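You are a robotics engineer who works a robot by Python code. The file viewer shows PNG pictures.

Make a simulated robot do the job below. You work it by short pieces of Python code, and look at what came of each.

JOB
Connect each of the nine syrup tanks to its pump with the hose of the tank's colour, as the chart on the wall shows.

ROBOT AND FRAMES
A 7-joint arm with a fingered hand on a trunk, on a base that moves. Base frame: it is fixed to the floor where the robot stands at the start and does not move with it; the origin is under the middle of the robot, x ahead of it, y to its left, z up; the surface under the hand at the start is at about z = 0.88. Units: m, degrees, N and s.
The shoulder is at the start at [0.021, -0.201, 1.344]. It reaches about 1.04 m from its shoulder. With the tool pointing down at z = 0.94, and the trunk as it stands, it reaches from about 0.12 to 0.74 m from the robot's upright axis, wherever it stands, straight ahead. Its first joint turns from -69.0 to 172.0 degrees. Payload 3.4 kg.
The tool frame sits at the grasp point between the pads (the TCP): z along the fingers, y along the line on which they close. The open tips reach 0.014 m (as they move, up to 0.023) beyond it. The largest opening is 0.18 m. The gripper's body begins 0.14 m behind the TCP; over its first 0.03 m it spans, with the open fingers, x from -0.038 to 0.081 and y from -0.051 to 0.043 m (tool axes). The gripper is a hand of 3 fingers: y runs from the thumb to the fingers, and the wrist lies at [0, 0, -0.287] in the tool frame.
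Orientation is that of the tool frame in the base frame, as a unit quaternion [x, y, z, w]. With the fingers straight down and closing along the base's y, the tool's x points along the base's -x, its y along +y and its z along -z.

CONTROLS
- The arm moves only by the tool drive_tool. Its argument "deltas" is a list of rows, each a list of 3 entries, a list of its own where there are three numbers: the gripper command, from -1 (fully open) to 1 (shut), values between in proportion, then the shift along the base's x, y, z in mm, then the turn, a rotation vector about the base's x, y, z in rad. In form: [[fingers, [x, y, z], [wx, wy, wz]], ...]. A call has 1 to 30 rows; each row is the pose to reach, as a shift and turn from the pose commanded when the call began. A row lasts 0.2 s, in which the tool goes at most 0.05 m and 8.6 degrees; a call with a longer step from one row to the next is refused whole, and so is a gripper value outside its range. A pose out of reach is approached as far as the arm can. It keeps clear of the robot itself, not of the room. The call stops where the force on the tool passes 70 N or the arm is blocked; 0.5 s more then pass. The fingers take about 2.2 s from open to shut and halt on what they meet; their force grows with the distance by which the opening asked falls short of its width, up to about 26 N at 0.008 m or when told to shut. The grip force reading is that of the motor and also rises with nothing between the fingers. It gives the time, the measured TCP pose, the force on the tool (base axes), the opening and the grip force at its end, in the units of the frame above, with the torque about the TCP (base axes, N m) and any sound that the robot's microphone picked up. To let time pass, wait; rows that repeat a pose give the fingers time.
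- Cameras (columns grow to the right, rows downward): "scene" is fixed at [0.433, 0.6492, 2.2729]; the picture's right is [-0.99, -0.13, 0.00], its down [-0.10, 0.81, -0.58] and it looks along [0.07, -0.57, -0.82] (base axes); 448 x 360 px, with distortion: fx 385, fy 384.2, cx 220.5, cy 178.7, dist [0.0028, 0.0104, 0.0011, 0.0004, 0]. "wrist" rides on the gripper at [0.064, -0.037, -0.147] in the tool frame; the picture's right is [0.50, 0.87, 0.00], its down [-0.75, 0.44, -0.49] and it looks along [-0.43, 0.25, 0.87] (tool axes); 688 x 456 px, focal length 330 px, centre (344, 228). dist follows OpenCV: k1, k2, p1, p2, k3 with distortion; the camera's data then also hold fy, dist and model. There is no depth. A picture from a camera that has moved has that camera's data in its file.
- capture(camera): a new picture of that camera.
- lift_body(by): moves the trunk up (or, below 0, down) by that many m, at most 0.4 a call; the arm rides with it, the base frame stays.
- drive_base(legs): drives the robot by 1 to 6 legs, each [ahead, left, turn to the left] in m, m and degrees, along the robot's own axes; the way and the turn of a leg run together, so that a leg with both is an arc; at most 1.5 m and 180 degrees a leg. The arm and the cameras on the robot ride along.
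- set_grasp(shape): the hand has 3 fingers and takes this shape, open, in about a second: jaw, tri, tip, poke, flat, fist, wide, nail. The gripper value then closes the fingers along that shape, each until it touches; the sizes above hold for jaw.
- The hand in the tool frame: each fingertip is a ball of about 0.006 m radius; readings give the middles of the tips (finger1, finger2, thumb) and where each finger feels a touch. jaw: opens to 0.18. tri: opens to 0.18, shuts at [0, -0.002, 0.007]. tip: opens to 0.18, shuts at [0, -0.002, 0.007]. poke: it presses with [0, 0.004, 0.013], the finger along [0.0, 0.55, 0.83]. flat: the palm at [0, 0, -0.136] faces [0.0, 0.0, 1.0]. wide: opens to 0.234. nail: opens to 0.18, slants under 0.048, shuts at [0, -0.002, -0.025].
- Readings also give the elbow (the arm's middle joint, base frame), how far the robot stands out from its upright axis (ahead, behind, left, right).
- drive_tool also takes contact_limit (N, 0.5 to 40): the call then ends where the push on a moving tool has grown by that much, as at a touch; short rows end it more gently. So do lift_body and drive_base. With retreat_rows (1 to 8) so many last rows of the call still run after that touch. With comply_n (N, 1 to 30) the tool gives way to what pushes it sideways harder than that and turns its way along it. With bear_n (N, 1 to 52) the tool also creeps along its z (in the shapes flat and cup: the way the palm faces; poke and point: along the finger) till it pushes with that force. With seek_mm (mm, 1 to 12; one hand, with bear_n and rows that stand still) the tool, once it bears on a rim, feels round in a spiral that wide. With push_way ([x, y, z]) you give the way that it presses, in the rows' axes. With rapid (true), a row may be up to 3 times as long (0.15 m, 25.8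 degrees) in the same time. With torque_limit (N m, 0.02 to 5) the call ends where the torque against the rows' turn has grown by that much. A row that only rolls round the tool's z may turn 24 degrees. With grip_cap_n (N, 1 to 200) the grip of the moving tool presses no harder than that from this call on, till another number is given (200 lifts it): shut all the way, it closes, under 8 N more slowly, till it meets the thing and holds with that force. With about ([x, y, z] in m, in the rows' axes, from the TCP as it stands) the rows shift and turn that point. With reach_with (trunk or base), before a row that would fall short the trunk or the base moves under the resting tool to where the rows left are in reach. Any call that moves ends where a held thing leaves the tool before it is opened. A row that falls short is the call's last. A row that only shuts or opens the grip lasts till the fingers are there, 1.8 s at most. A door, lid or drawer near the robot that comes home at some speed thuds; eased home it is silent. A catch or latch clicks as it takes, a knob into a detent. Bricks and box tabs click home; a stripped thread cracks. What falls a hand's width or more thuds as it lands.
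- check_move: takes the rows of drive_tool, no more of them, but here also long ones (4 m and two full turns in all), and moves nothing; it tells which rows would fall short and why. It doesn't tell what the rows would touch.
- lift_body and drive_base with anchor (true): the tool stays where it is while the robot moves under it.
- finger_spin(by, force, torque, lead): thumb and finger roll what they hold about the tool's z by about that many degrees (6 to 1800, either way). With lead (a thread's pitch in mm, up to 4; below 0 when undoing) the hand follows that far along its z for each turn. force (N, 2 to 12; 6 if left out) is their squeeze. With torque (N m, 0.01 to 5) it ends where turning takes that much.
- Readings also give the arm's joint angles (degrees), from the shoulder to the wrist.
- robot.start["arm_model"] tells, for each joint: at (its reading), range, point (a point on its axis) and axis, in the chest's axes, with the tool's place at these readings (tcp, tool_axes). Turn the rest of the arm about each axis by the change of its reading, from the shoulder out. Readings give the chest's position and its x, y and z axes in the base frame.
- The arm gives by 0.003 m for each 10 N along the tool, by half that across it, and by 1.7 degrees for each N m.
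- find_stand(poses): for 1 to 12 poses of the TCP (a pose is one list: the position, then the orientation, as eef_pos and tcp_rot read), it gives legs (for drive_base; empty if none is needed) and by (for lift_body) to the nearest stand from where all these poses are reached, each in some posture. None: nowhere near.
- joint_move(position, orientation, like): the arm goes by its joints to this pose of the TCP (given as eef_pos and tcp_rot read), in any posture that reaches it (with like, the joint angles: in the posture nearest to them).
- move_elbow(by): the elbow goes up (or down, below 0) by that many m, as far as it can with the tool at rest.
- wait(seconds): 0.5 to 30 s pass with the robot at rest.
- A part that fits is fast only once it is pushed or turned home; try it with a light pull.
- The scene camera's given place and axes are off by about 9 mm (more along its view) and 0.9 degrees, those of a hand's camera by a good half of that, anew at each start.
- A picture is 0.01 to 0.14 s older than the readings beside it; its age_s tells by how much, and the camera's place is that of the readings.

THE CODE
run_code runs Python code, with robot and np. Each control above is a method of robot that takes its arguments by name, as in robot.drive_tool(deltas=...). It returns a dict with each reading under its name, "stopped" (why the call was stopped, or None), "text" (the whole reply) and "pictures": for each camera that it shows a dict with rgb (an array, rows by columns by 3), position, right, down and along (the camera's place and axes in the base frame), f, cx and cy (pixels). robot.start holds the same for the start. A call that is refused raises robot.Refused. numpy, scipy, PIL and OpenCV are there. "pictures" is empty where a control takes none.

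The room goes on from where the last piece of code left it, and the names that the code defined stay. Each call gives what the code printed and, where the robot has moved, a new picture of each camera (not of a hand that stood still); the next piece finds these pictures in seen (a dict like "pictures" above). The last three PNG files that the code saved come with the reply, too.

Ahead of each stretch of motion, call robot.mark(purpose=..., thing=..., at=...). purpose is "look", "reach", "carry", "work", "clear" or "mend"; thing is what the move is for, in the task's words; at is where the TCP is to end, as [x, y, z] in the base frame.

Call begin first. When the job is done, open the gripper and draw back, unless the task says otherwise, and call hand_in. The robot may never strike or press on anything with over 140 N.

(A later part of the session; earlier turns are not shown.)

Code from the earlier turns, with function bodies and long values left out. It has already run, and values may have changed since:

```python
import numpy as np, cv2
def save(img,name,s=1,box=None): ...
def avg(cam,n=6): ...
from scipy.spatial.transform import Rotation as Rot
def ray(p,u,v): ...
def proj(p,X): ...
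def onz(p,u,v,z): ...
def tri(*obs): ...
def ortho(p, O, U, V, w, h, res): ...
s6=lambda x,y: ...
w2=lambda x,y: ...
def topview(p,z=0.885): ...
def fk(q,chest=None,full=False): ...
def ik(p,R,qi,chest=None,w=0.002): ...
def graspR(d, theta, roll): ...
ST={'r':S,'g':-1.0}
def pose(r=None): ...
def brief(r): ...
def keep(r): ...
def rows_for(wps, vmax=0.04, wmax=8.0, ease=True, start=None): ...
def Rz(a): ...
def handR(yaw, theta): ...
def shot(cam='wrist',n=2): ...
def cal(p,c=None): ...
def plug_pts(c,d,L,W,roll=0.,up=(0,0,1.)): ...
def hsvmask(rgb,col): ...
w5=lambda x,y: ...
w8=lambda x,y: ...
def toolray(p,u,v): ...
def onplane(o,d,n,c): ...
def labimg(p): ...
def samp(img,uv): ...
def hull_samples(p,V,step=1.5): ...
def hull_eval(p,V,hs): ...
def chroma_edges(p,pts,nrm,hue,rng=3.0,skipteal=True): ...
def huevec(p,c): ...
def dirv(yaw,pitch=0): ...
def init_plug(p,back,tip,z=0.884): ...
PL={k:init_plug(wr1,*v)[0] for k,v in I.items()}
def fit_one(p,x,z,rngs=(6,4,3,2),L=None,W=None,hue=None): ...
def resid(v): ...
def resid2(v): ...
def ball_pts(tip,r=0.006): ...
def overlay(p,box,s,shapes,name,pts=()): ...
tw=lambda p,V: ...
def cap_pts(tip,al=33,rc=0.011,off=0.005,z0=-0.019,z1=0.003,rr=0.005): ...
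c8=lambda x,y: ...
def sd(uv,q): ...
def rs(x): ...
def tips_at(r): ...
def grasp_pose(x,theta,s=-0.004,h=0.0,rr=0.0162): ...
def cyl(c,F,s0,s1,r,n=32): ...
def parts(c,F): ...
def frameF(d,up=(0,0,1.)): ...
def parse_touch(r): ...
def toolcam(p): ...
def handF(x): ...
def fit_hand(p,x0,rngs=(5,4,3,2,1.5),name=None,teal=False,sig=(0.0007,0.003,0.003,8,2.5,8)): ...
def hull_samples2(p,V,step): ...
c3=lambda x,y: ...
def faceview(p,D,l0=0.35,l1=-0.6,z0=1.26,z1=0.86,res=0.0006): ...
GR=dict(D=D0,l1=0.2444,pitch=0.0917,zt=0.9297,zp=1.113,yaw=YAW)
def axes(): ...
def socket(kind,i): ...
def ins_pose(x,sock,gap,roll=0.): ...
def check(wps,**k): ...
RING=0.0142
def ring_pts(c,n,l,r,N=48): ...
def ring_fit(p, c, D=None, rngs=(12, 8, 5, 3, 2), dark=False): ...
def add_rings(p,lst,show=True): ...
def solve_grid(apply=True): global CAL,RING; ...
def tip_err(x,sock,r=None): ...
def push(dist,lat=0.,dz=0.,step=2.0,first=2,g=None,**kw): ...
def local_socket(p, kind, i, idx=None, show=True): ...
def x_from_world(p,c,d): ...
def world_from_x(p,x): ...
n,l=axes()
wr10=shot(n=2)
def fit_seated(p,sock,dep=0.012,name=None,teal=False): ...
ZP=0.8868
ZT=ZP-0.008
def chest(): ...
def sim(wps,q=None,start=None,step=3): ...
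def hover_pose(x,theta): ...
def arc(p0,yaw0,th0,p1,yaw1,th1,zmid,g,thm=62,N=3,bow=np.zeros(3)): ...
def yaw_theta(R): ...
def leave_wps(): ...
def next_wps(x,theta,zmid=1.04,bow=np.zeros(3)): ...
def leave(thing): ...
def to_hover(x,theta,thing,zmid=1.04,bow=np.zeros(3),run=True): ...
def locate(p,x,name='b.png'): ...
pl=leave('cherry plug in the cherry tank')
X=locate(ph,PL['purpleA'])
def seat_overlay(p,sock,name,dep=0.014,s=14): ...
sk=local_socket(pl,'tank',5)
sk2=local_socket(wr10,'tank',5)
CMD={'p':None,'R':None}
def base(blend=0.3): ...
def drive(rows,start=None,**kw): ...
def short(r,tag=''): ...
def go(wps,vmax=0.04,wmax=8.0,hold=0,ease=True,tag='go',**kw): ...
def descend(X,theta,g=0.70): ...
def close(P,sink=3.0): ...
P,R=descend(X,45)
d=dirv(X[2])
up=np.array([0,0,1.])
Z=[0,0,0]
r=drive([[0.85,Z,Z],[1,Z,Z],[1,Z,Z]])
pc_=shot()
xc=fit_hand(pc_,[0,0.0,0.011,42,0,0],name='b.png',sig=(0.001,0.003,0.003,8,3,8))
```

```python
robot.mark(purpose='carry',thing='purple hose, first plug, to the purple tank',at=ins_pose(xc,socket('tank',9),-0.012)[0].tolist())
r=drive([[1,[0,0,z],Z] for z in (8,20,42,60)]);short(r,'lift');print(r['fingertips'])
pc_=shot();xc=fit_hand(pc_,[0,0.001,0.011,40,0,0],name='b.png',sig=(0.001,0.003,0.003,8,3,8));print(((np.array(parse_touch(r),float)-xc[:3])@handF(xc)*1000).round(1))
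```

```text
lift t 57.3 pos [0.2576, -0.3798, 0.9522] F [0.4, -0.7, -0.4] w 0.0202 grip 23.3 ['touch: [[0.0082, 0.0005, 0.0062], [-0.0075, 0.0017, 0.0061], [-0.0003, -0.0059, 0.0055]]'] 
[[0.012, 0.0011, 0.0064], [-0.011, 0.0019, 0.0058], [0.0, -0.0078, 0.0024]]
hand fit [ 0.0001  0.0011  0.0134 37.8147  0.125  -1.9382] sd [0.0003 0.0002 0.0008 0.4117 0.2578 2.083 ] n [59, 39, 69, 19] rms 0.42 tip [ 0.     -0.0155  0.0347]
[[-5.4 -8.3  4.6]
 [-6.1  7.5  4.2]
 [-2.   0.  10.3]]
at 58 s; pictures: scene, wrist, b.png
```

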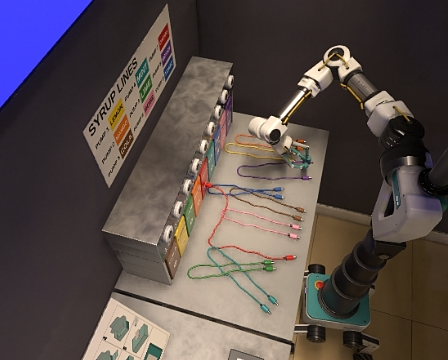

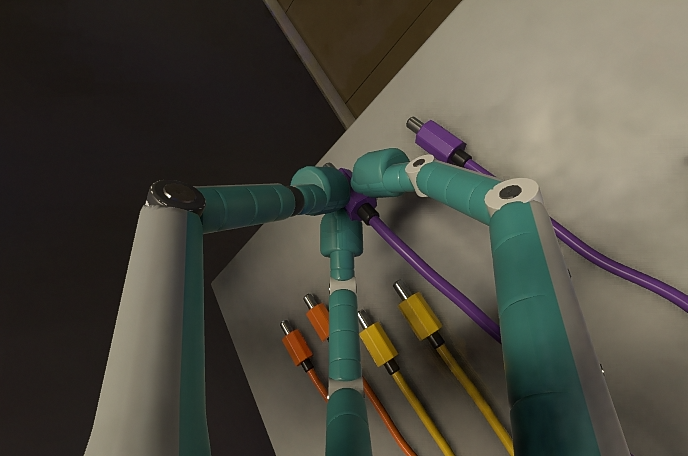

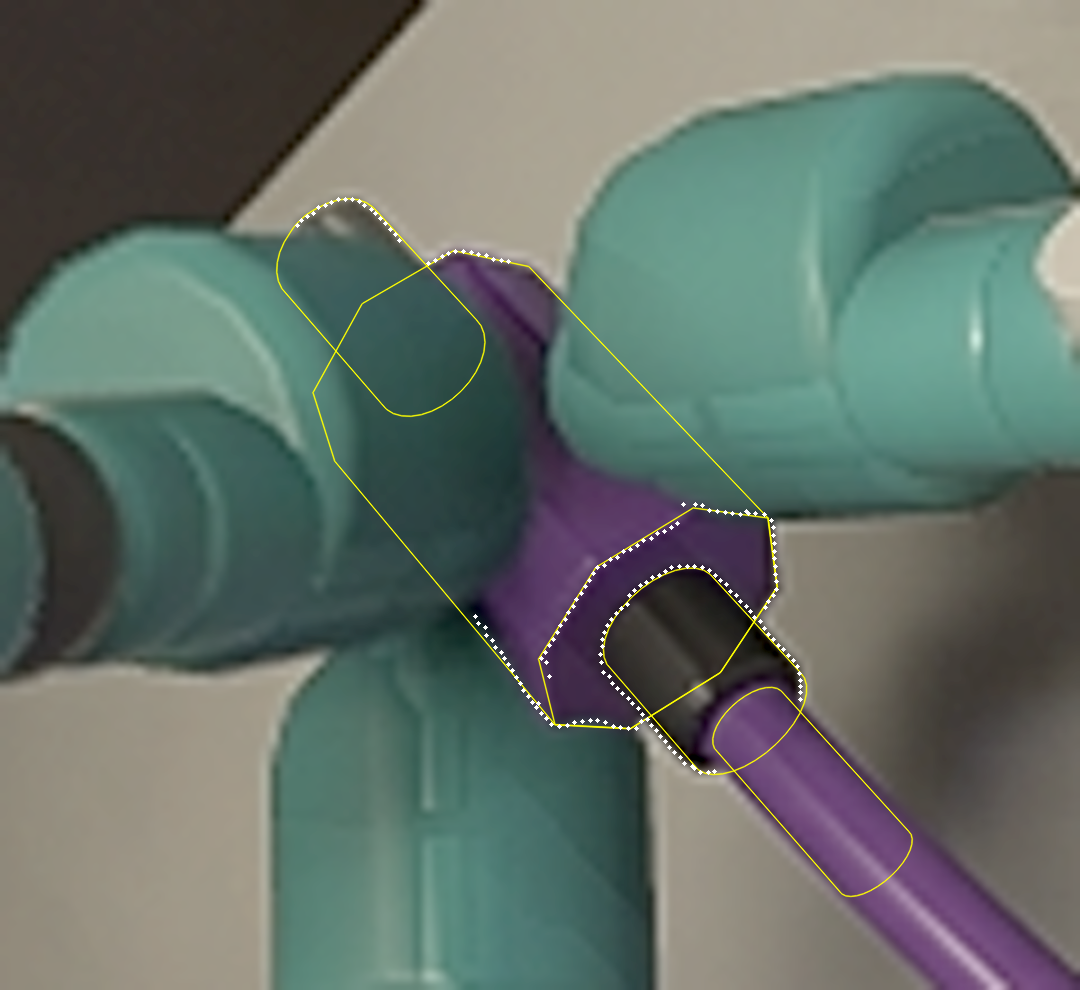

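```python
def fit_held(p,x0=None,name='b.png',teal=False):
    t=parse_touch(p['r'])
    if x0 is None: x0=[0,0.002,0.012,38,0,0]
    x=fit_hand(p,np.r_[0,x0[1:4],0,0],name=name,teal=teal,sig=(0.002,0.003,0.003,8,3,8));F=handF(x);F0=handF(np.r_[x[:5],0])
    o=toolcam(p)['position'];v=x[:3]-o;v/=np.linalg.norm(v);A=[1/0.0014];b=[0]
    if t[2] is not None: A.append(v@F0[:,2]/0.0007);b.append(((np.array(t[2])-x[:3])@F0[:,2]-0.009)/0.0007)
    if t[0] is not None and t[1] is not None: A.append(v@F0[:,1]/0.0006);b.append((((np.array(t[0])+t[1])/2-x[:3])@F0[:,1]-0.0002)/0.0006)
    s=np.dot(A,b)/np.dot(A,A);x=x.copy();x[:3]+=v*s
    print('   slide %.1f mm; touches in plug frame'%(s*1000),[None if a is None else ((np.array(a)-x[:3])@F0*1000).round(1).tolist() for a in t]);return x
def carry_wps(x,sock,zmid=1.02,bow=np.zeros(3),roll=0.,gap=0.010):
    p,R0_=pose();y0,t0=yaw_theta(R0_);P,R=ins_pose(x,sock,gap,roll);n,l=axes();P1=P-n*0.05+[0,0,0.008]
    return arc(p,y0,t0,P1,360+GR['yaw'],x[3],zmid,1.0,bow=bow,thm=55)+[(P1,R,1.0),(P,R,1.0)]
def aim(kind,i,x,teal=False):
    p=shot(n=2);sk=local_socket(p,kind,i);x=fit_held(p,x,teal=teal);e=tip_err(x,sk,p['r']);print('tip error',e)
    q=dict(p);q['rgb']=(255*(p['rgb']/255.)**0.8).astype(np.uint8);n,l=axes()
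    overlay(q,(0,0,688,456),2,[ring_pts(sk+l*0.09*j,n,l,RING) for j in (0,)],'a.png')
    return p,sk,x
xc=fit_held(pc_,xc)
w=carry_wps(xc,socket('tank',9));sim(w);check(w)
```

```text
hand fit [ 0.      0.0011  0.0136 37.8586  0.1021 -1.8613] sd [0.0003 0.0002 0.0008 0.4099 0.2576 2.0807] n [59, 41, 70, 19] rms 0.42 tip [-0.     -0.0155  0.0349]
   slide -1.4 mm; touches in plug frame [[-4.6, -7.7, 4.0], [-5.4, 8.0, 3.1], [-1.2, 0.8, 9.5]]
24 rows; ik err 0.000; wrist-rack 0.184; elbow-wall 0.112; wrist-wall 0.216; elbow-rack 0.402; joint margin 6 end q [  95.   90. -139.  101.  -19.  -18.  -66.]
24 every row is in reach
fingertips at the last pose, as now bent (base frame): [[0.569, -0.572, 0.944], [0.573, -0.549, 0.942], [0.573, -0.56, 0.951]]
at 58 s; pictures: scene, wrist, b.png
```

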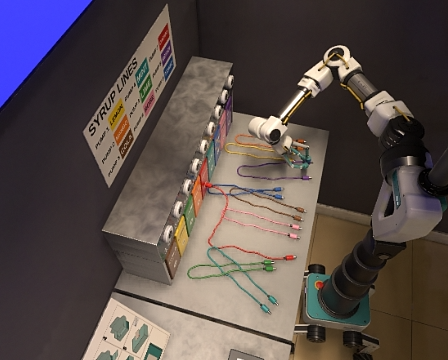

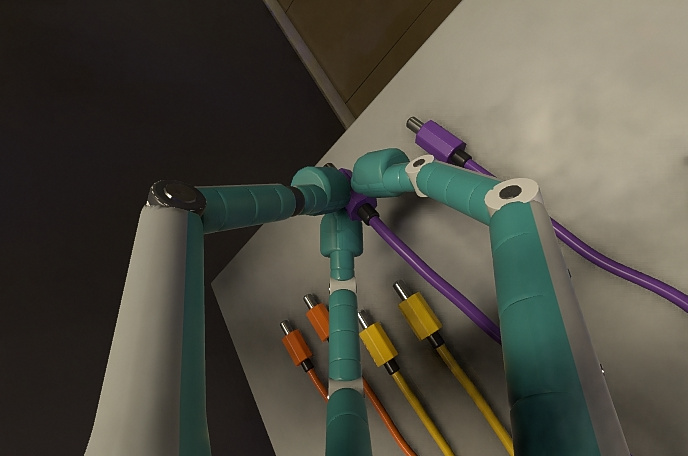

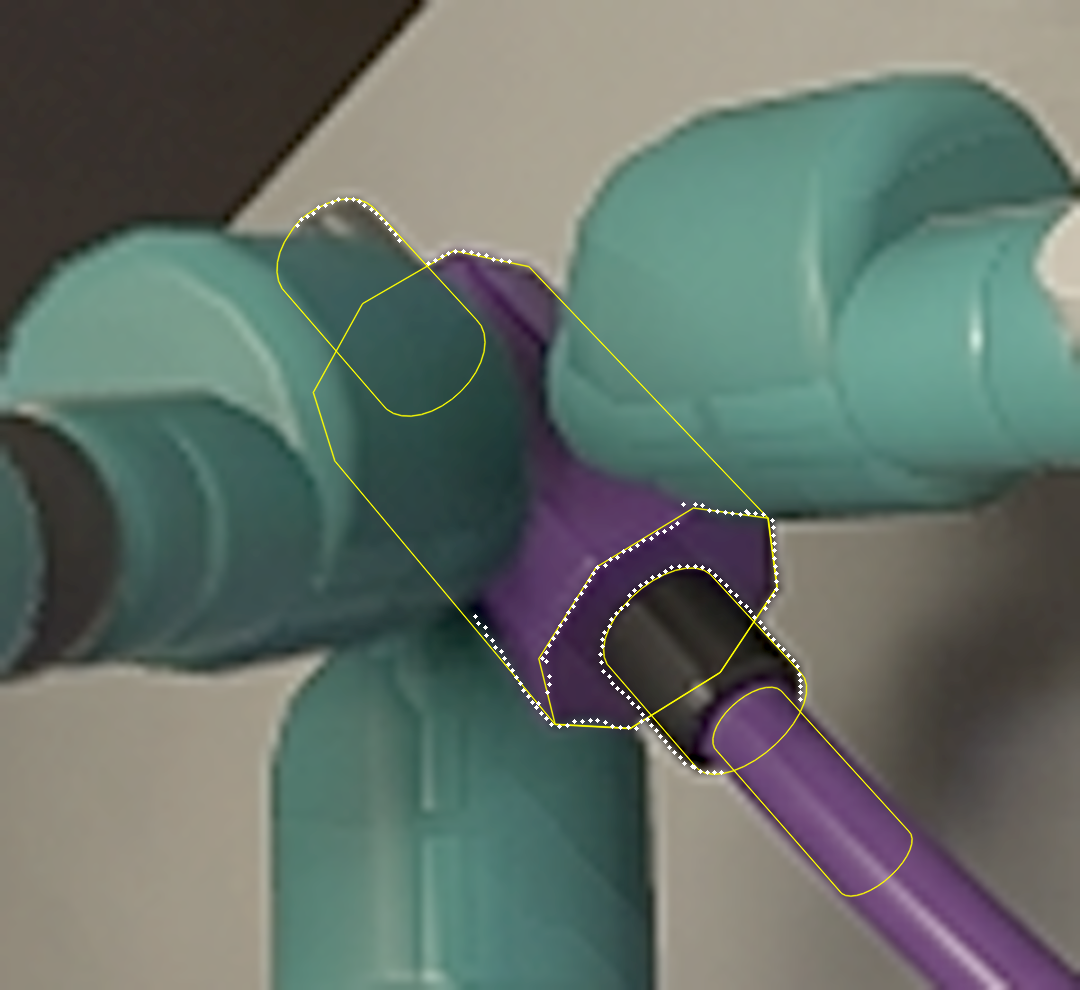

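```python
r=go(w,tag='carry');print(r['elbow'],r['joint angles'])
pa,SK,xa=aim('tank',9,xc)
```

```text
carry t 59.3 pos [0.2577, -0.379, 0.954] F [0.0, -0.2, 0.1] w 0.0 grip 17.0 ['heard: thud'] STOP: stopped in row 2: the held thing left the tool; the commanded pose is now the measured one
[0.199, -0.5415, 1.3406] [93.1, 66.6, -118.5, 117.7, 109.1, -99.8, 42.3]
rings [] shift mm [0. 0. 0.]
hand fit [-0.0019 -0.0022  0.0121 46.7072  0.0621  0.1865] sd [0.0011 0.0014 0.0028 6.2698 2.8175 7.4393] n [9, 1, 0, 0] rms 0.57 tip [-0.0019 -0.0218  0.0307]
   slide 0.0 mm; touches in plug frame [None, None, None]
tip error (array([-412.4306,  127.863 ,    9.1472]), array([-14.7473,   1.5891]))
at 59 s; pictures: scene, wrist, b.png, a.png
```

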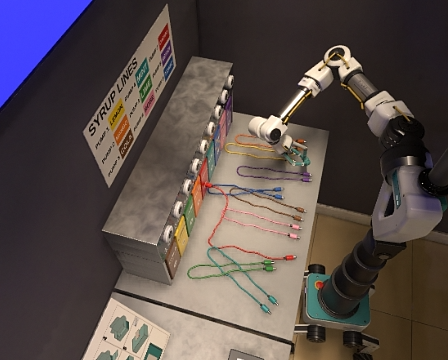

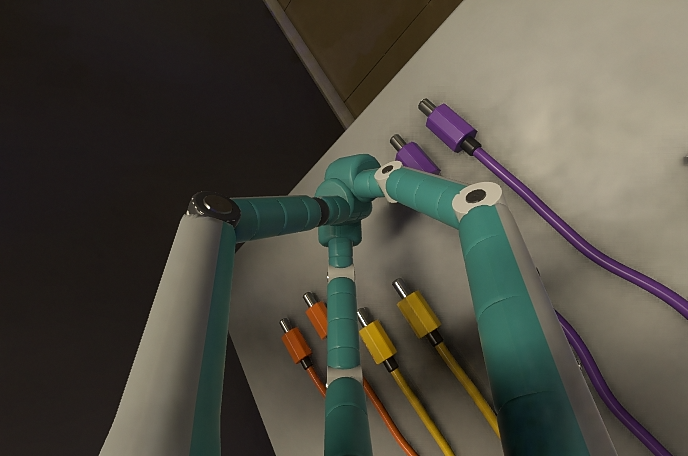

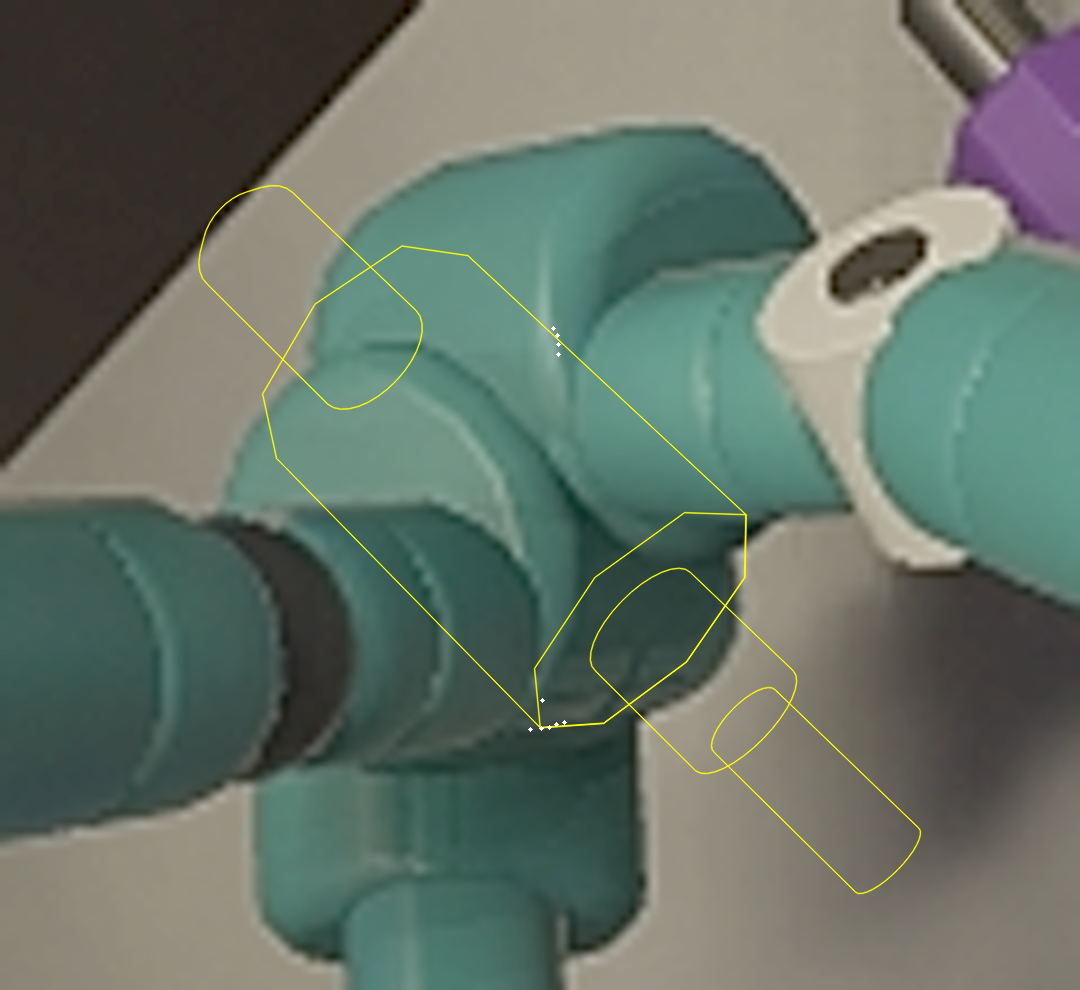

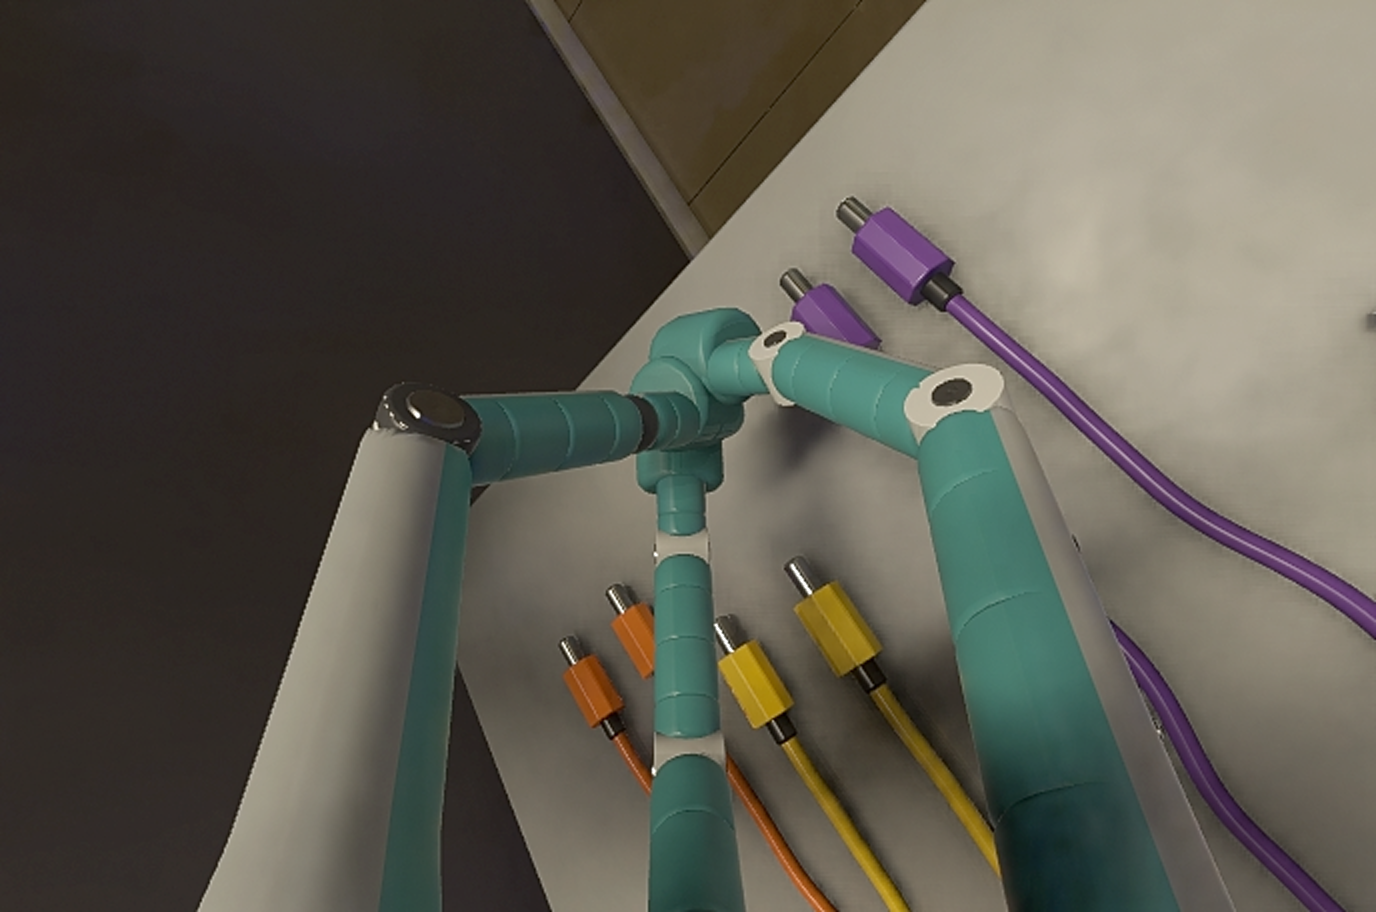

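```python
x0=init_plug(pa,(441,176),(395,138),ZP)[0];print(x0)
X=locate(pa,x0,'a.png')
robot.mark(purpose='mend',thing='pick the fallen purple plug again',at=grasp_pose(X,41)[0].tolist())
H,R=hover_pose(X,41);r=go([(H,R,0.69)],vmax=0.015,hold=1)
ph=shot();X=locate(ph,X)
```

```text
[  0.239   -0.3541 186.2596]
plug [  0.2407  -0.3527 209.5896] moved [ 1.7  1.4 23.3] rms 0.99 frac 0.65
go t 60.9 pos [0.2592, -0.3255, 0.9361] F [-0.1, -0.8, 0.0] w 0.0284 grip 0.1 [] 
plug [  0.2438  -0.3561 178.1287] moved [  3.1  -3.3 -31.5] rms 0.50 frac 0.83
at 61 s; pictures: scene, wrist, a.png, b.png
```

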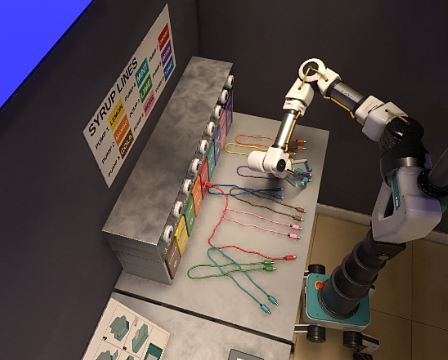

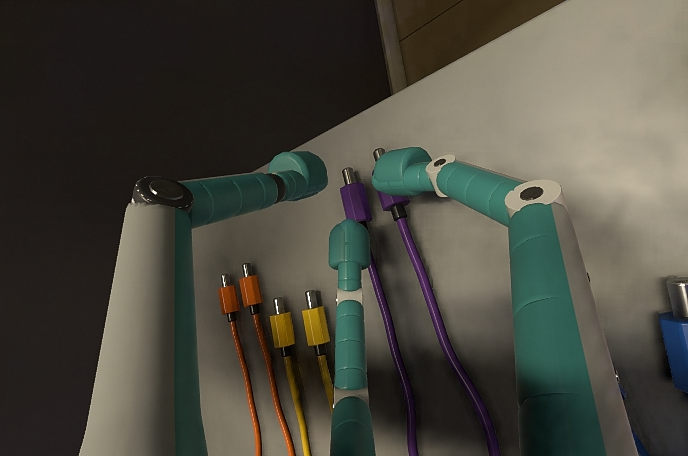

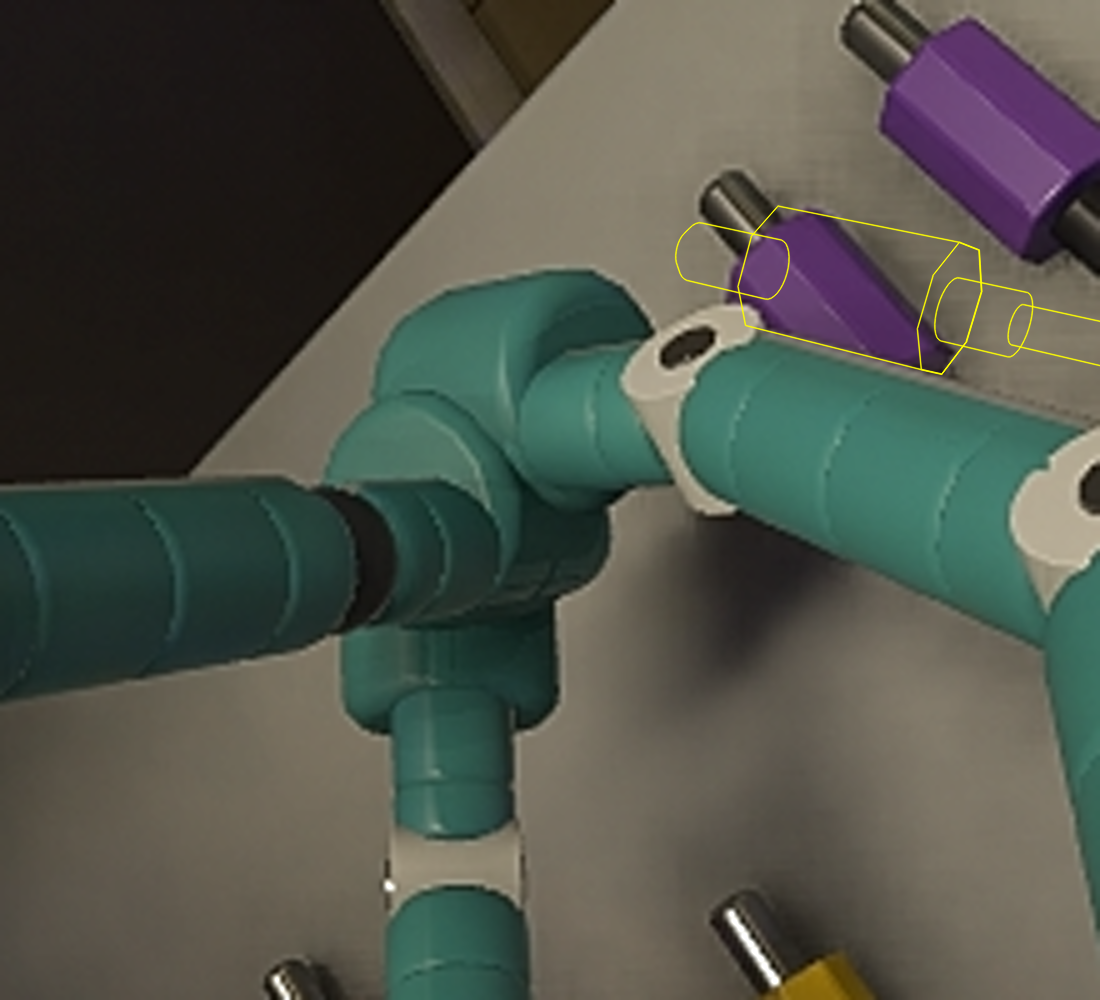

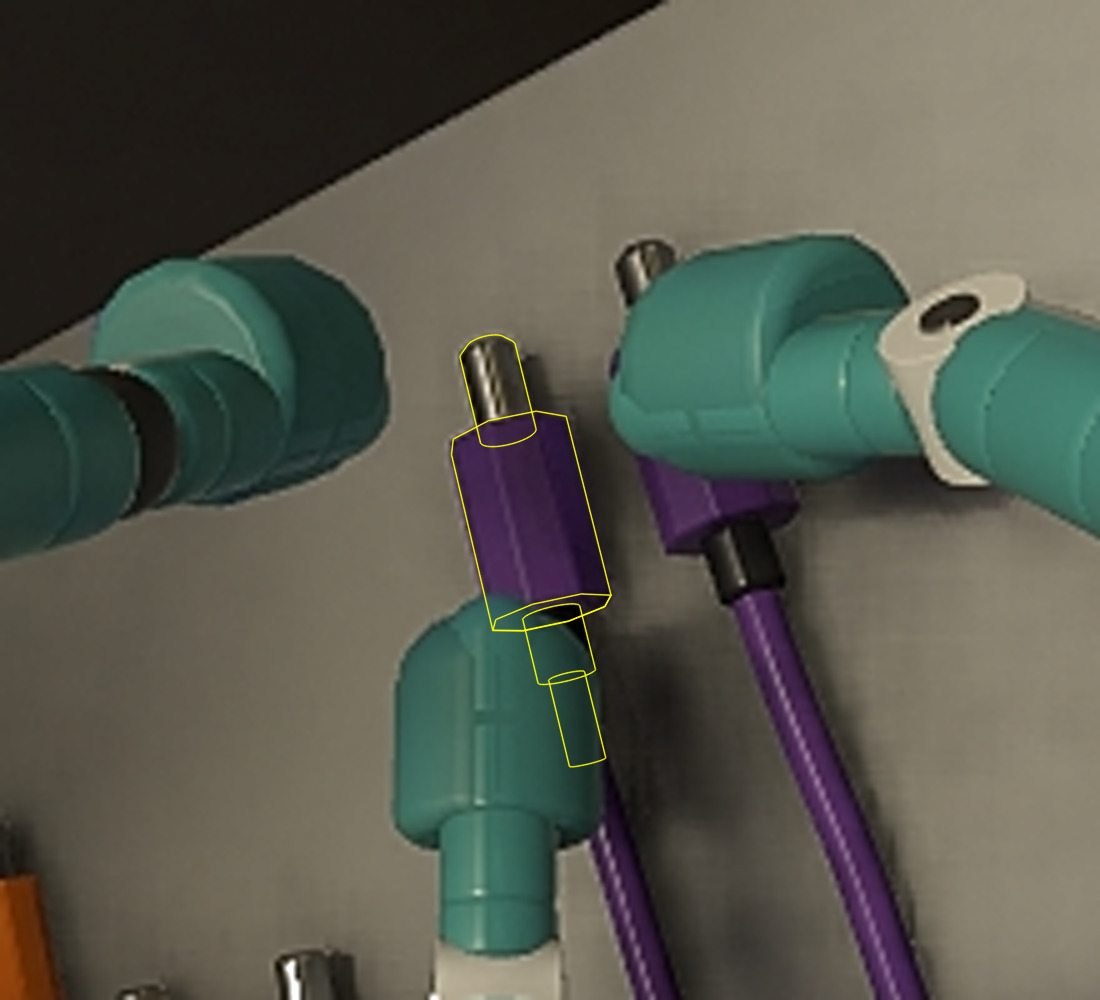

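```python
PL['purpleA']=X
xb=init_plug(pa,(476,151),(422,102),ZP)[0];PL['purpleB']=locate(pa,xb,'a.png')
def rel(a,b): return ((np.r_[b[:2]-a[:2],0])@frameF(dirv(a[2]))*1000).round(1)
print(rel(X,PL['purpleB']))
for k,(a,b) in {'yellowB':((441,345),(396,283)),'yellowA':((393,370),(361,311)),'orangeA':((308,368),(283,320))}.items():
    x=init_plug(pa,a,b,ZP)[0];x2,hs,e,rms,fr=fit_one(pa,x,ZP);print(k,x,x2,round(rms,2),round(fr,2),PL.get(k));PL[k]=x2
```

```text
plug [  0.2419  -0.3279 181.5812] moved [-1.8 -0.2  0.5] rms 0.27 frac 0.89
[  2.9 -28.    0. ]
yellowB [  0.3188  -0.4248 179.1945] [  0.3156  -0.4247 176.4131] 0.35 1.0 None
yellowA [  0.3146  -0.4667 173.2338] [  0.313   -0.4668 176.3792] 0.41 1.0 [  0.3151  -0.4668 175.7976]
orangeA [  0.2739  -0.5457 177.8487] [  0.2718  -0.5453 178.68  ] 0.54 1.0 [  0.2745  -0.5445 178.4899]
at 61 s; pictures: a.png
```

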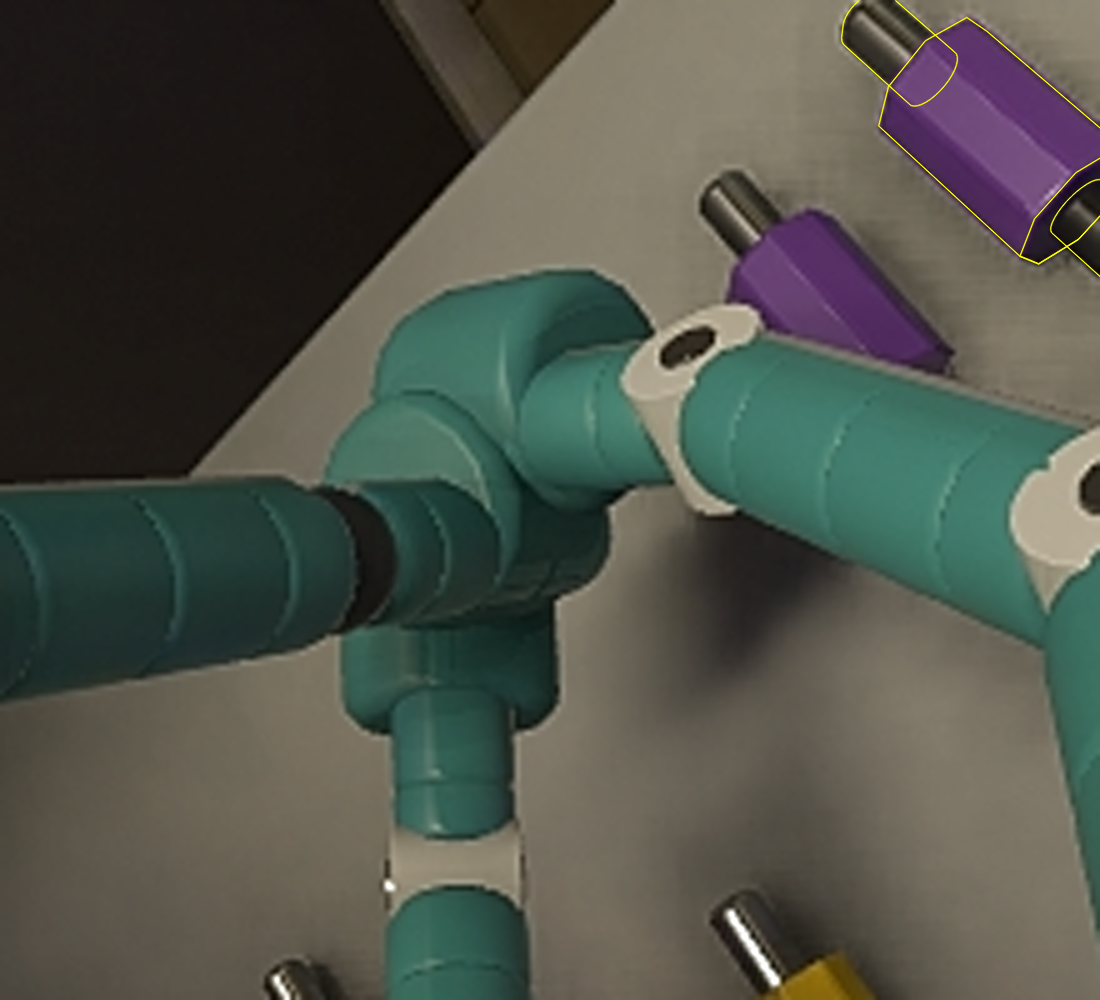

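```python
GH=0.84
def descend(X,theta,g=0.71,side=0.0):
    P,R=grasp_pose(X,theta,s=-0.0035);o=frameF(dirv(X[2]))[:,1]*side/1000
    r=go([(P+o+[0,0,0.022],R,g),(P+o+[0,0,0.006],R,g)],vmax=0.015,tag='over')
    r=go([(P+o+[0,0,-0.004],R,g)],vmax=0.002,ease=False,contact_limit=2.5,tag='touch')
    p,Rm=pose();h=[float(round((p+Rm@np.array(t))[2]-ZT,4)) for t in r['fingertips']];print('   off (mm, along/side/up)',((p-P)@frameF(dirv(X[2]))*1000).round(1),'tip heights',h)
    return P,R,max(h[:2])<0.0115
def close(P,X,sink=3.5,back=2.0,cap=11):
    p,_=pose();F=frameF(dirv(X[2]));e=F[:,1]*((P-p)@F[:,1])*1000*0.8;dn=np.array([0,0,-sink])-F[:,0]*back;g=ST['g'];Z=[0,0,0]
    rows=[[g,(dn*0.7).tolist(),Z],[g,(dn+e*0.3).tolist(),Z],[0.77,(dn+e).tolist(),Z],[GH,(dn+e).tolist(),Z],[GH,(dn+e).tolist(),Z]]
    r=drive(rows,grip_cap_n=cap);short(r,'close');print('   tips',r['fingertips']);return r
def lift(h=45):
    r=drive([[GH,[0,0,z*h],[0,0,0]] for z in (0.15,0.4,0.75,1)]);short(r,'lift');print('   tips',r['fingertips']);return r
P,R,ok=descend(X,41,0.72,2.5)
if ok:
    r=close(P,X);pc_=shot();xc=fit_held(pc_,[0,0,0.011,41],'a.png')
    r=lift();pc_=shot();xc=fit_held(pc_,xc)
```

```text
over t 62.8 pos [0.2468, -0.3588, 0.904] F [0.8, -0.6, -0.8] w 0.0262 grip 0.0 [] 
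touch t 64.4 pos [0.2484, -0.3597, 0.9004] F [0.0, -1.3, 3.3] w 0.0252 grip 0.0 ['touch: [[0.033, 0.0174, -0.0051], [-0.0155, 0.0127, 0.0157], -]'] STOP: stopped in row 6: the force on the tool changed by as much as was asked; the commanded pose now lies on the ro
   off (mm, along/side/up) [-1.2  3.5  2.9] tip heights [0.0095, 0.0102, 0.0319]
close t 66.0 pos [0.2509, -0.3551, 0.8953] F [0.6, 0.5, 3.1] w 0.0178 grip 10.8 ['mean force: [0.34, -0.6, 2.28]', 'touch: [[0.0086, 0.0044, 0.0055], [-0.0083, 0.0053, 0.0063], [0.0005, -0.0072, 0.0084]]'] 
   tips [[0.0118, 0.0037, 0.0061], [-0.012, 0.005, 0.0063], [0.0001, -0.01, 0.0041]]
hand fit [-0.0003  0.0003  0.0084 40.2488  1.6084  1.4137] sd [0.0003 0.0003 0.0008 0.665  0.3336 2.3598] n [78, 44, 57, 0] rms 0.40 tip [-0.0011 -0.0171  0.029 ]
   slide 2.3 mm; touches in plug frame [[-6.4, -9.6, 0.5], [-5.9, 7.3, -0.7], [3.5, -1.7, 7.5]]
lift t 67.4 pos [0.2491, -0.3554, 0.9407] F [0.0, -0.3, 0.7] w 0.0166 grip 7.2 ['touch: [[0.0079, 0.0036, 0.0073], [-0.0081, 0.0048, 0.0074], [-0.0001, -0.0062, 0.0075]]'] 
   tips [[0.0121, 0.0043, 0.0065], [-0.0138, 0.0056, 0.0074], [0.0001, -0.01, 0.0041]]
hand fit [ 0.0004  0.0032  0.0103 36.5244  1.0974  0.6515] sd [0.0003 0.0002 0.0007 0.5687 0.3125 1.9808] n [77, 44, 64, 0] rms 0.40 tip [-0.0001 -0.0129  0.032 ]
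   slide -0.0 mm; touches in plug frame [[-2.8, -7.5, 1.5], [-3.1, 8.5, 0.4], [3.3, 0.4, 9.2]]
at 68 s; pictures: scene, wrist, a.png, b.png
```

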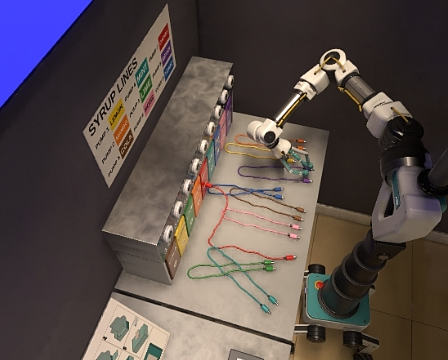

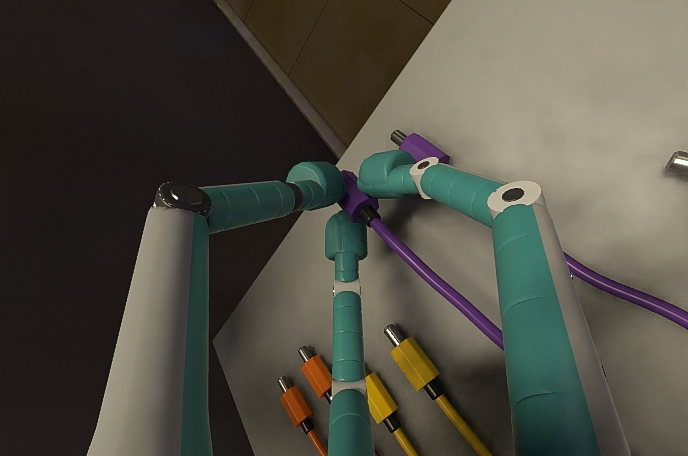

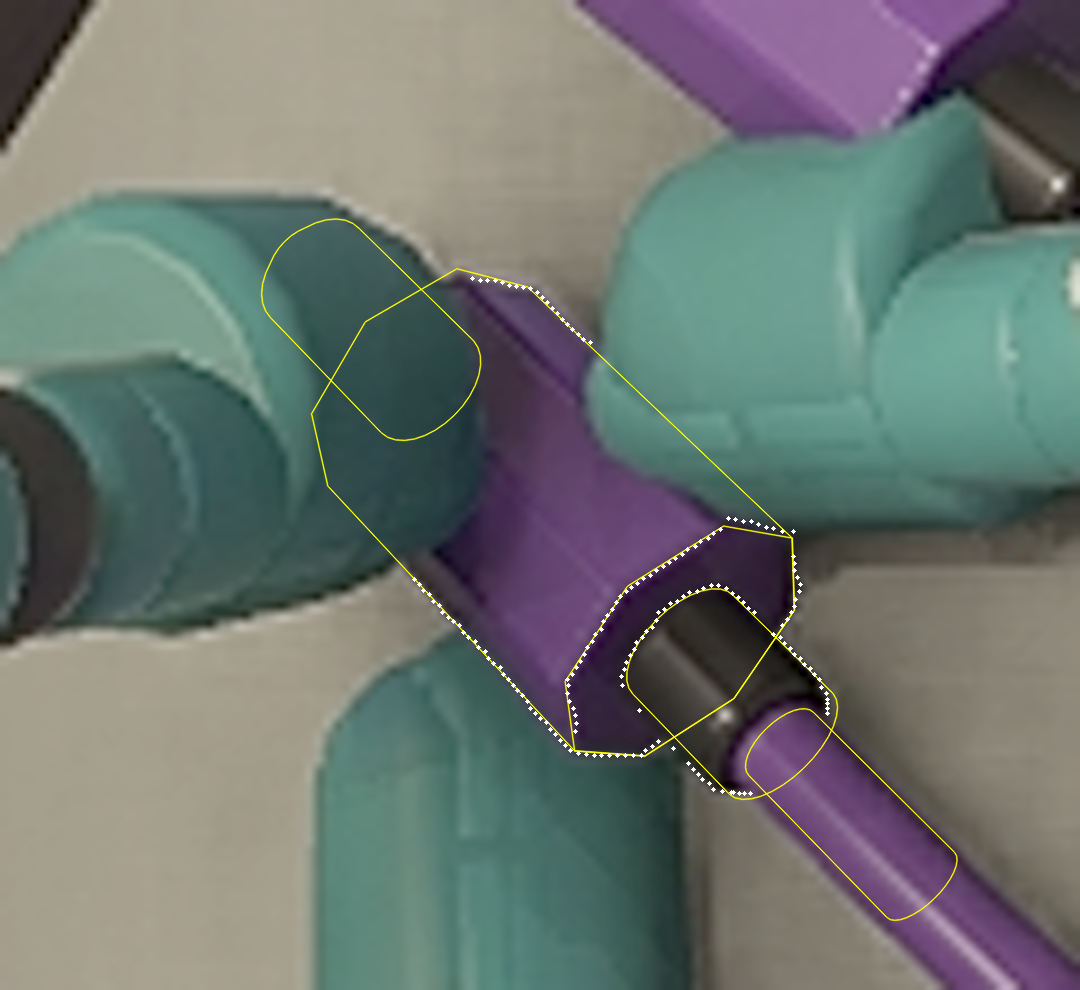

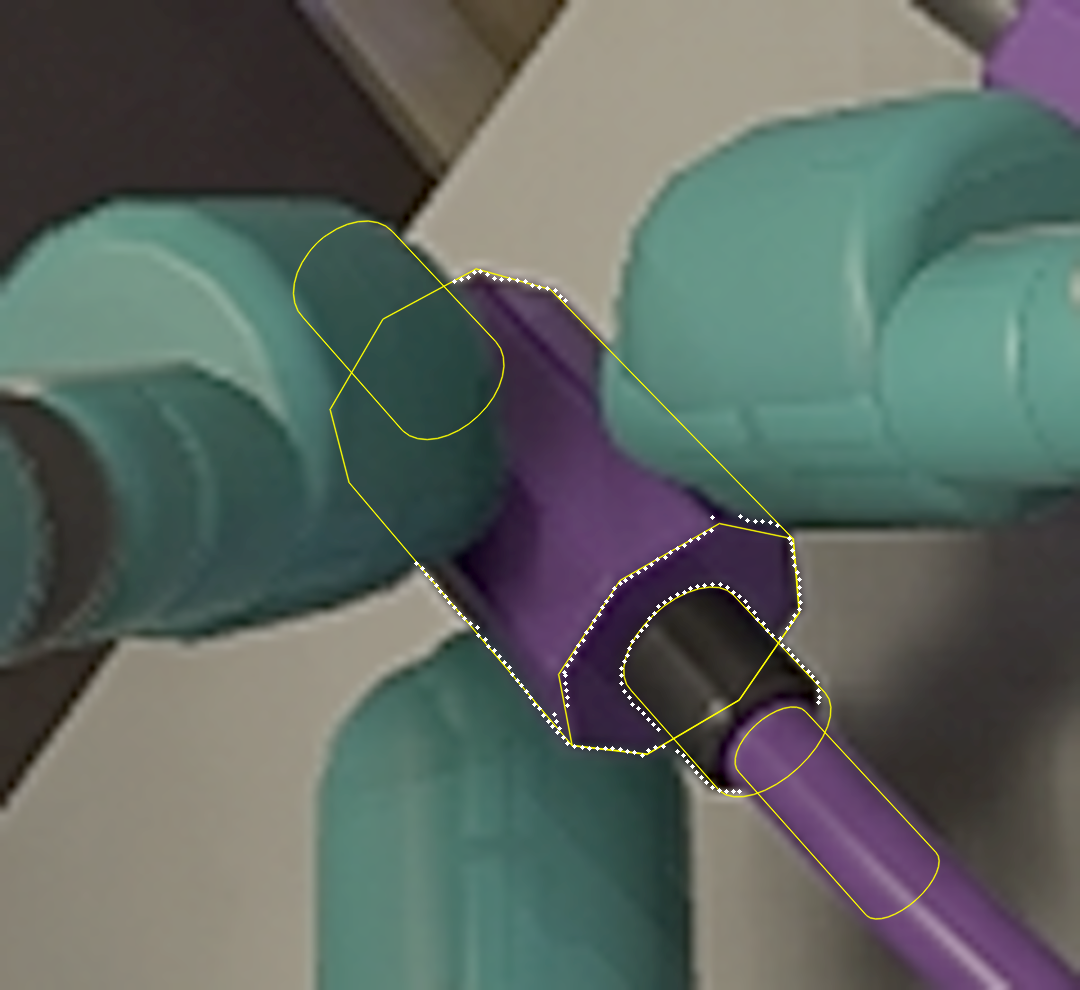

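```python
def carry_wps(x,sock,zmid=1.02,bow=np.zeros(3),roll=0.,gap=0.010):
    p,R0_=pose();y0,t0=yaw_theta(R0_);P,R=ins_pose(x,sock,gap,roll);n,l=axes();P1=P-n*0.05+[0,0,0.008]
    return arc(p,y0,t0,P1,360+GR['yaw'],x[3],zmid,GH,bow=bow,thm=55)+[(P1,R,GH),(P,R,GH)]
robot.mark(purpose='carry',thing='purple hose, first plug, to the purple tank',at=ins_pose(xc,socket('tank',9),-0.012)[0].tolist())
w=carry_wps(xc,socket('tank',9));sim(w)
r=go(w,tag='carry');print(r['elbow'],r['joint angles'],r['fingertips'])
if not r['stopped']: pa,SK,xa=aim('tank',9,xc)
```

```text
25 rows; ik err 0.000; wrist-rack 0.171; elbow-wall 0.112; wrist-wall 0.220; elbow-rack 0.392; joint margin 6 end q [  97.   89. -141.  100.  -23.  -20.  -61.]
carry t 73.7 pos [0.4368, -0.4898, 1.0095] F [0.7, 0.3, 0.2] w 0.0137 grip 0.0 ['heard: thud'] STOP: stopped in row 18: the held thing left the tool; the commanded pose is now the measured one
[0.1026, -0.5761, 1.3311] [93.9, 81.7, -121.9, 138.0, 36.6, -93.8, -52.8] [[0.0118, 0.0058, 0.0065], [-0.0117, 0.0073, 0.0061], [-0.0001, -0.013, 0.0068]]
at 74 s; pictures: scene, wrist
```

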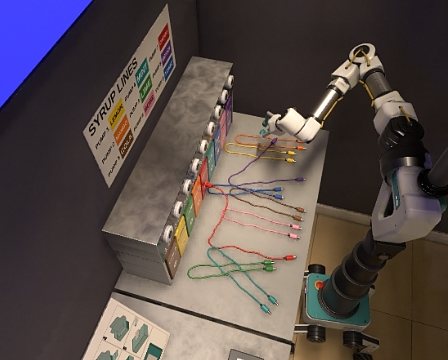

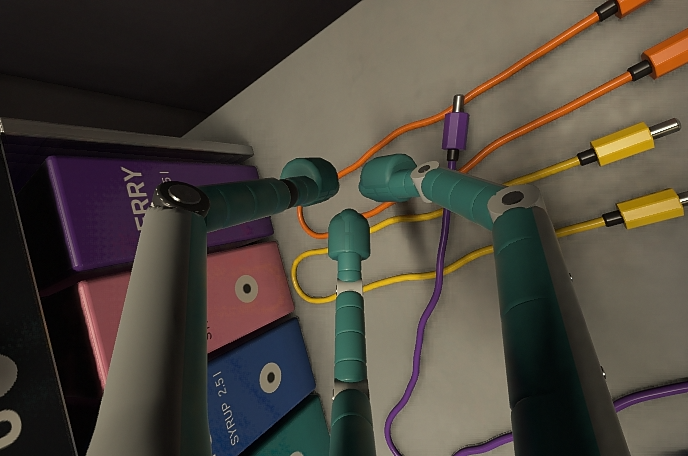

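```python
p=shot(n=3);x0=init_plug(p,(452,161),(459,96),ZP)[0];print(x0)
X=fit_one(p,x0,ZP)[0];print(X)
q=dict(p);q['rgb']=(255*(p['rgb']/255.)**0.7).astype(np.uint8)
overlay(q,(390,70,530,210),7,list(parts(np.r_[X[:2],ZP],frameF(dirv(X[2]))).values()),'a.png')
for th in (33,30,27):
  for nm in ('X','redB','pinkA','brownB','orangeB','tealA'):
    xx=X if nm=='X' else PL[nm];P,R=grasp_pose(xx,th);qq,e=ik(P,R,np.array([95,40,-115,105,110 if nm!='X' else 60,-95,40.]),chest());pts=fk(qq,chest(),True)[2]
    print(th,nm,qq.round(0),round(e,3),'wrist-rack %.3f'%(GR['D']-pts[5]@n),'elbow',pts[3].round(2))
```

```text
[  0.396   -0.5236 239.9845]
[  0.3953  -0.5259 240.7177]
33 X [  85.   48. -130.   98.   74. -104.   -3.] 0.0 wrist-rack 0.130 elbow [ 0.29 -0.47  1.3 ]
33 redB [  75.   -1. -108.   72.  127. -103.   54.] 0.0 wrist-rack 0.173 elbow [ 0.39 -0.17  1.23]
33 pinkA [  80.   34. -113.   96.  133.  -83.   63.] 0.0 wrist-rack 0.146 elbow [ 0.35 -0.39  1.27]
33 brownB [  81.   39. -114.   99.  133.  -83.   61.] 0.0 wrist-rack 0.149 elbow [ 0.33 -0.42  1.28]
33 orangeB [  83.   58. -124.   79.  113. -104.   18.] 0.0 wrist-rack 0.099 elbow [ 0.24 -0.52  1.3 ]
33 tealA [  73.    9. -102.   78.  137.  -63.   86.] 0.0 wrist-rack 0.156 elbow [ 0.39 -0.23  1.22]
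30 X [  84.   46. -130.   96.   74. -106.   -3.] 0.0 wrist-rack 0.127 elbow [ 0.3  -0.46  1.29]
30 redB [  73.   -3. -108.   67.  128. -106.   53.] 0.0 wrist-rack 0.165 elbow [ 0.38 -0.15  1.22]
30 pinkA [  78.   33. -112.   93.  136.  -85.   61.] 0.0 wrist-rack 0.138 elbow [ 0.35 -0.39  1.26]
30 brownB [  79.   38. -114.   95.  135.  -86.   59.] 0.0 wrist-rack 0.141 elbow [ 0.33 -0.42  1.27]
30 orangeB [  81.   55. -123.   75.  114. -107.   16.] 0.0 wrist-rack 0.091 elbow [ 0.25 -0.51  1.29]
30 tealA [  71.    9. -100.   75.  139.  -66.   84.] 0.0 wrist-rack 0.149 elbow [ 0.38 -0.23  1.21]
27 X [  82.   44. -131.   94.   75. -108.   -2.] 0.0 wrist-rack 0.124 elbow [ 0.31 -0.45  1.28]
27 redB [  72.   -5. -107.   62.  128. -110.   51.] 0.0 wrist-rack 0.158 elbow [ 0.38 -0.14  1.21]
27 pinkA [  77.   31. -111.   89.  138.  -88.   59.] 0.0 wrist-rack 0.130 elbow [ 0.35 -0.38  1.25]
27 brownB [  78.   37. -113.   92.  137.  -88.   57.] 0.0 wrist-rack 0.133 elbow [ 0.34 -0.41  1.26]
27 orangeB [  79.   53. -123.   71.  115. -109.   15.] 0.0 wrist-rack 0.083 elbow [ 0.26 -0.49  1.27]
27 tealA [ 69.   8. -99.  72. 140. -68.  81.] 0.0 wrist-rack 0.142 elbow [ 0.38 -0.23  1.2 ]
at 74 s; pictures: a.png
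```

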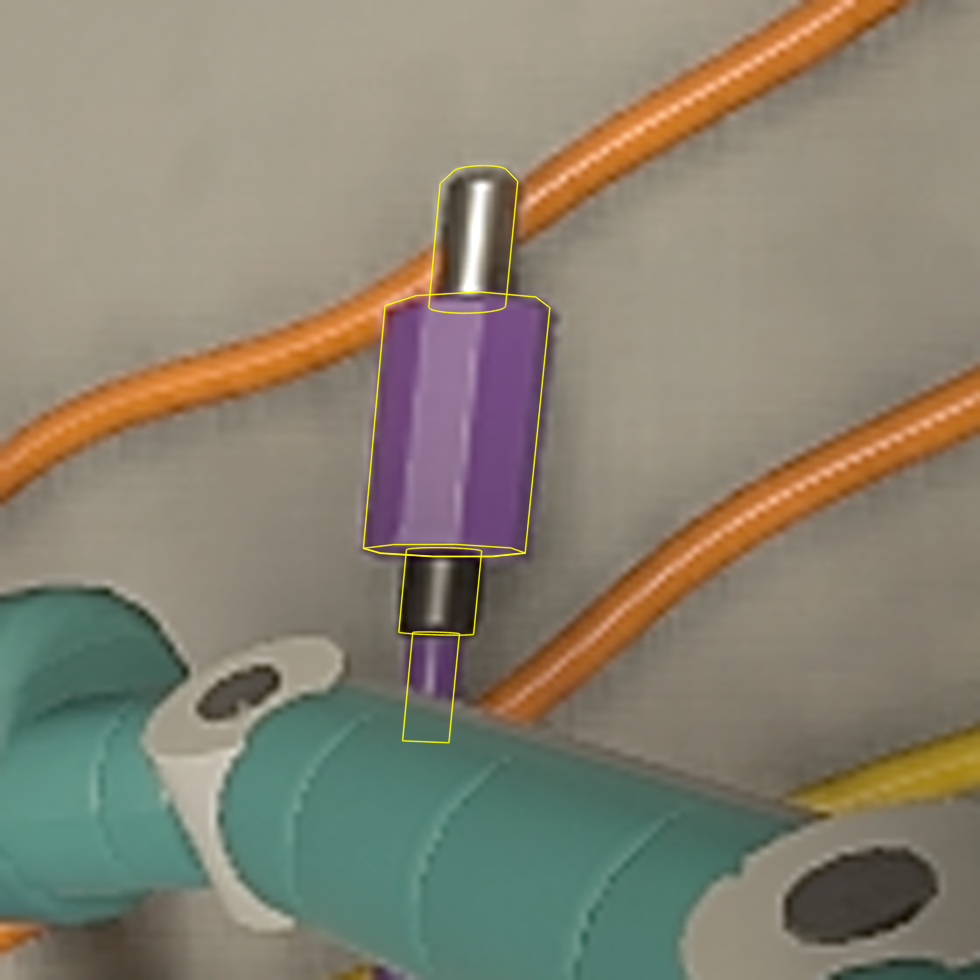

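```python
GH=0.9
robot.mark(purpose='mend',thing='pick the fallen purple plug again',at=grasp_pose(X,33)[0].tolist())
H,R=hover_pose(X,33);w=[(H,R,0.70)];sim(w)
r=go(w,vmax=0.025);print(r['elbow'],r['joint angles'])
ph=shot();X=locate(ph,X)
```

```text
9 rows; ik err 0.000; wrist-rack 0.134; elbow-wall 0.170; wrist-wall 0.460; elbow-rack 0.341; joint margin 0 end q [  81.   50. -118.  103.   72. -115.   -2.]
go t 75.9 pos [0.3981, -0.4872, 0.9327] F [0.1, -0.2, -0.1] w 0.0252 grip 0.1 [] 
[0.2846, -0.4783, 1.2954] [83.1, 50.3, -120.6, 104.8, 74.0, -113.9, 0.2]
plug [  0.3949  -0.5264 238.6309] moved [-0.4 -0.6 -2.1] rms 0.80 frac 0.60
at 76 s; pictures: scene, wrist, b.png
```

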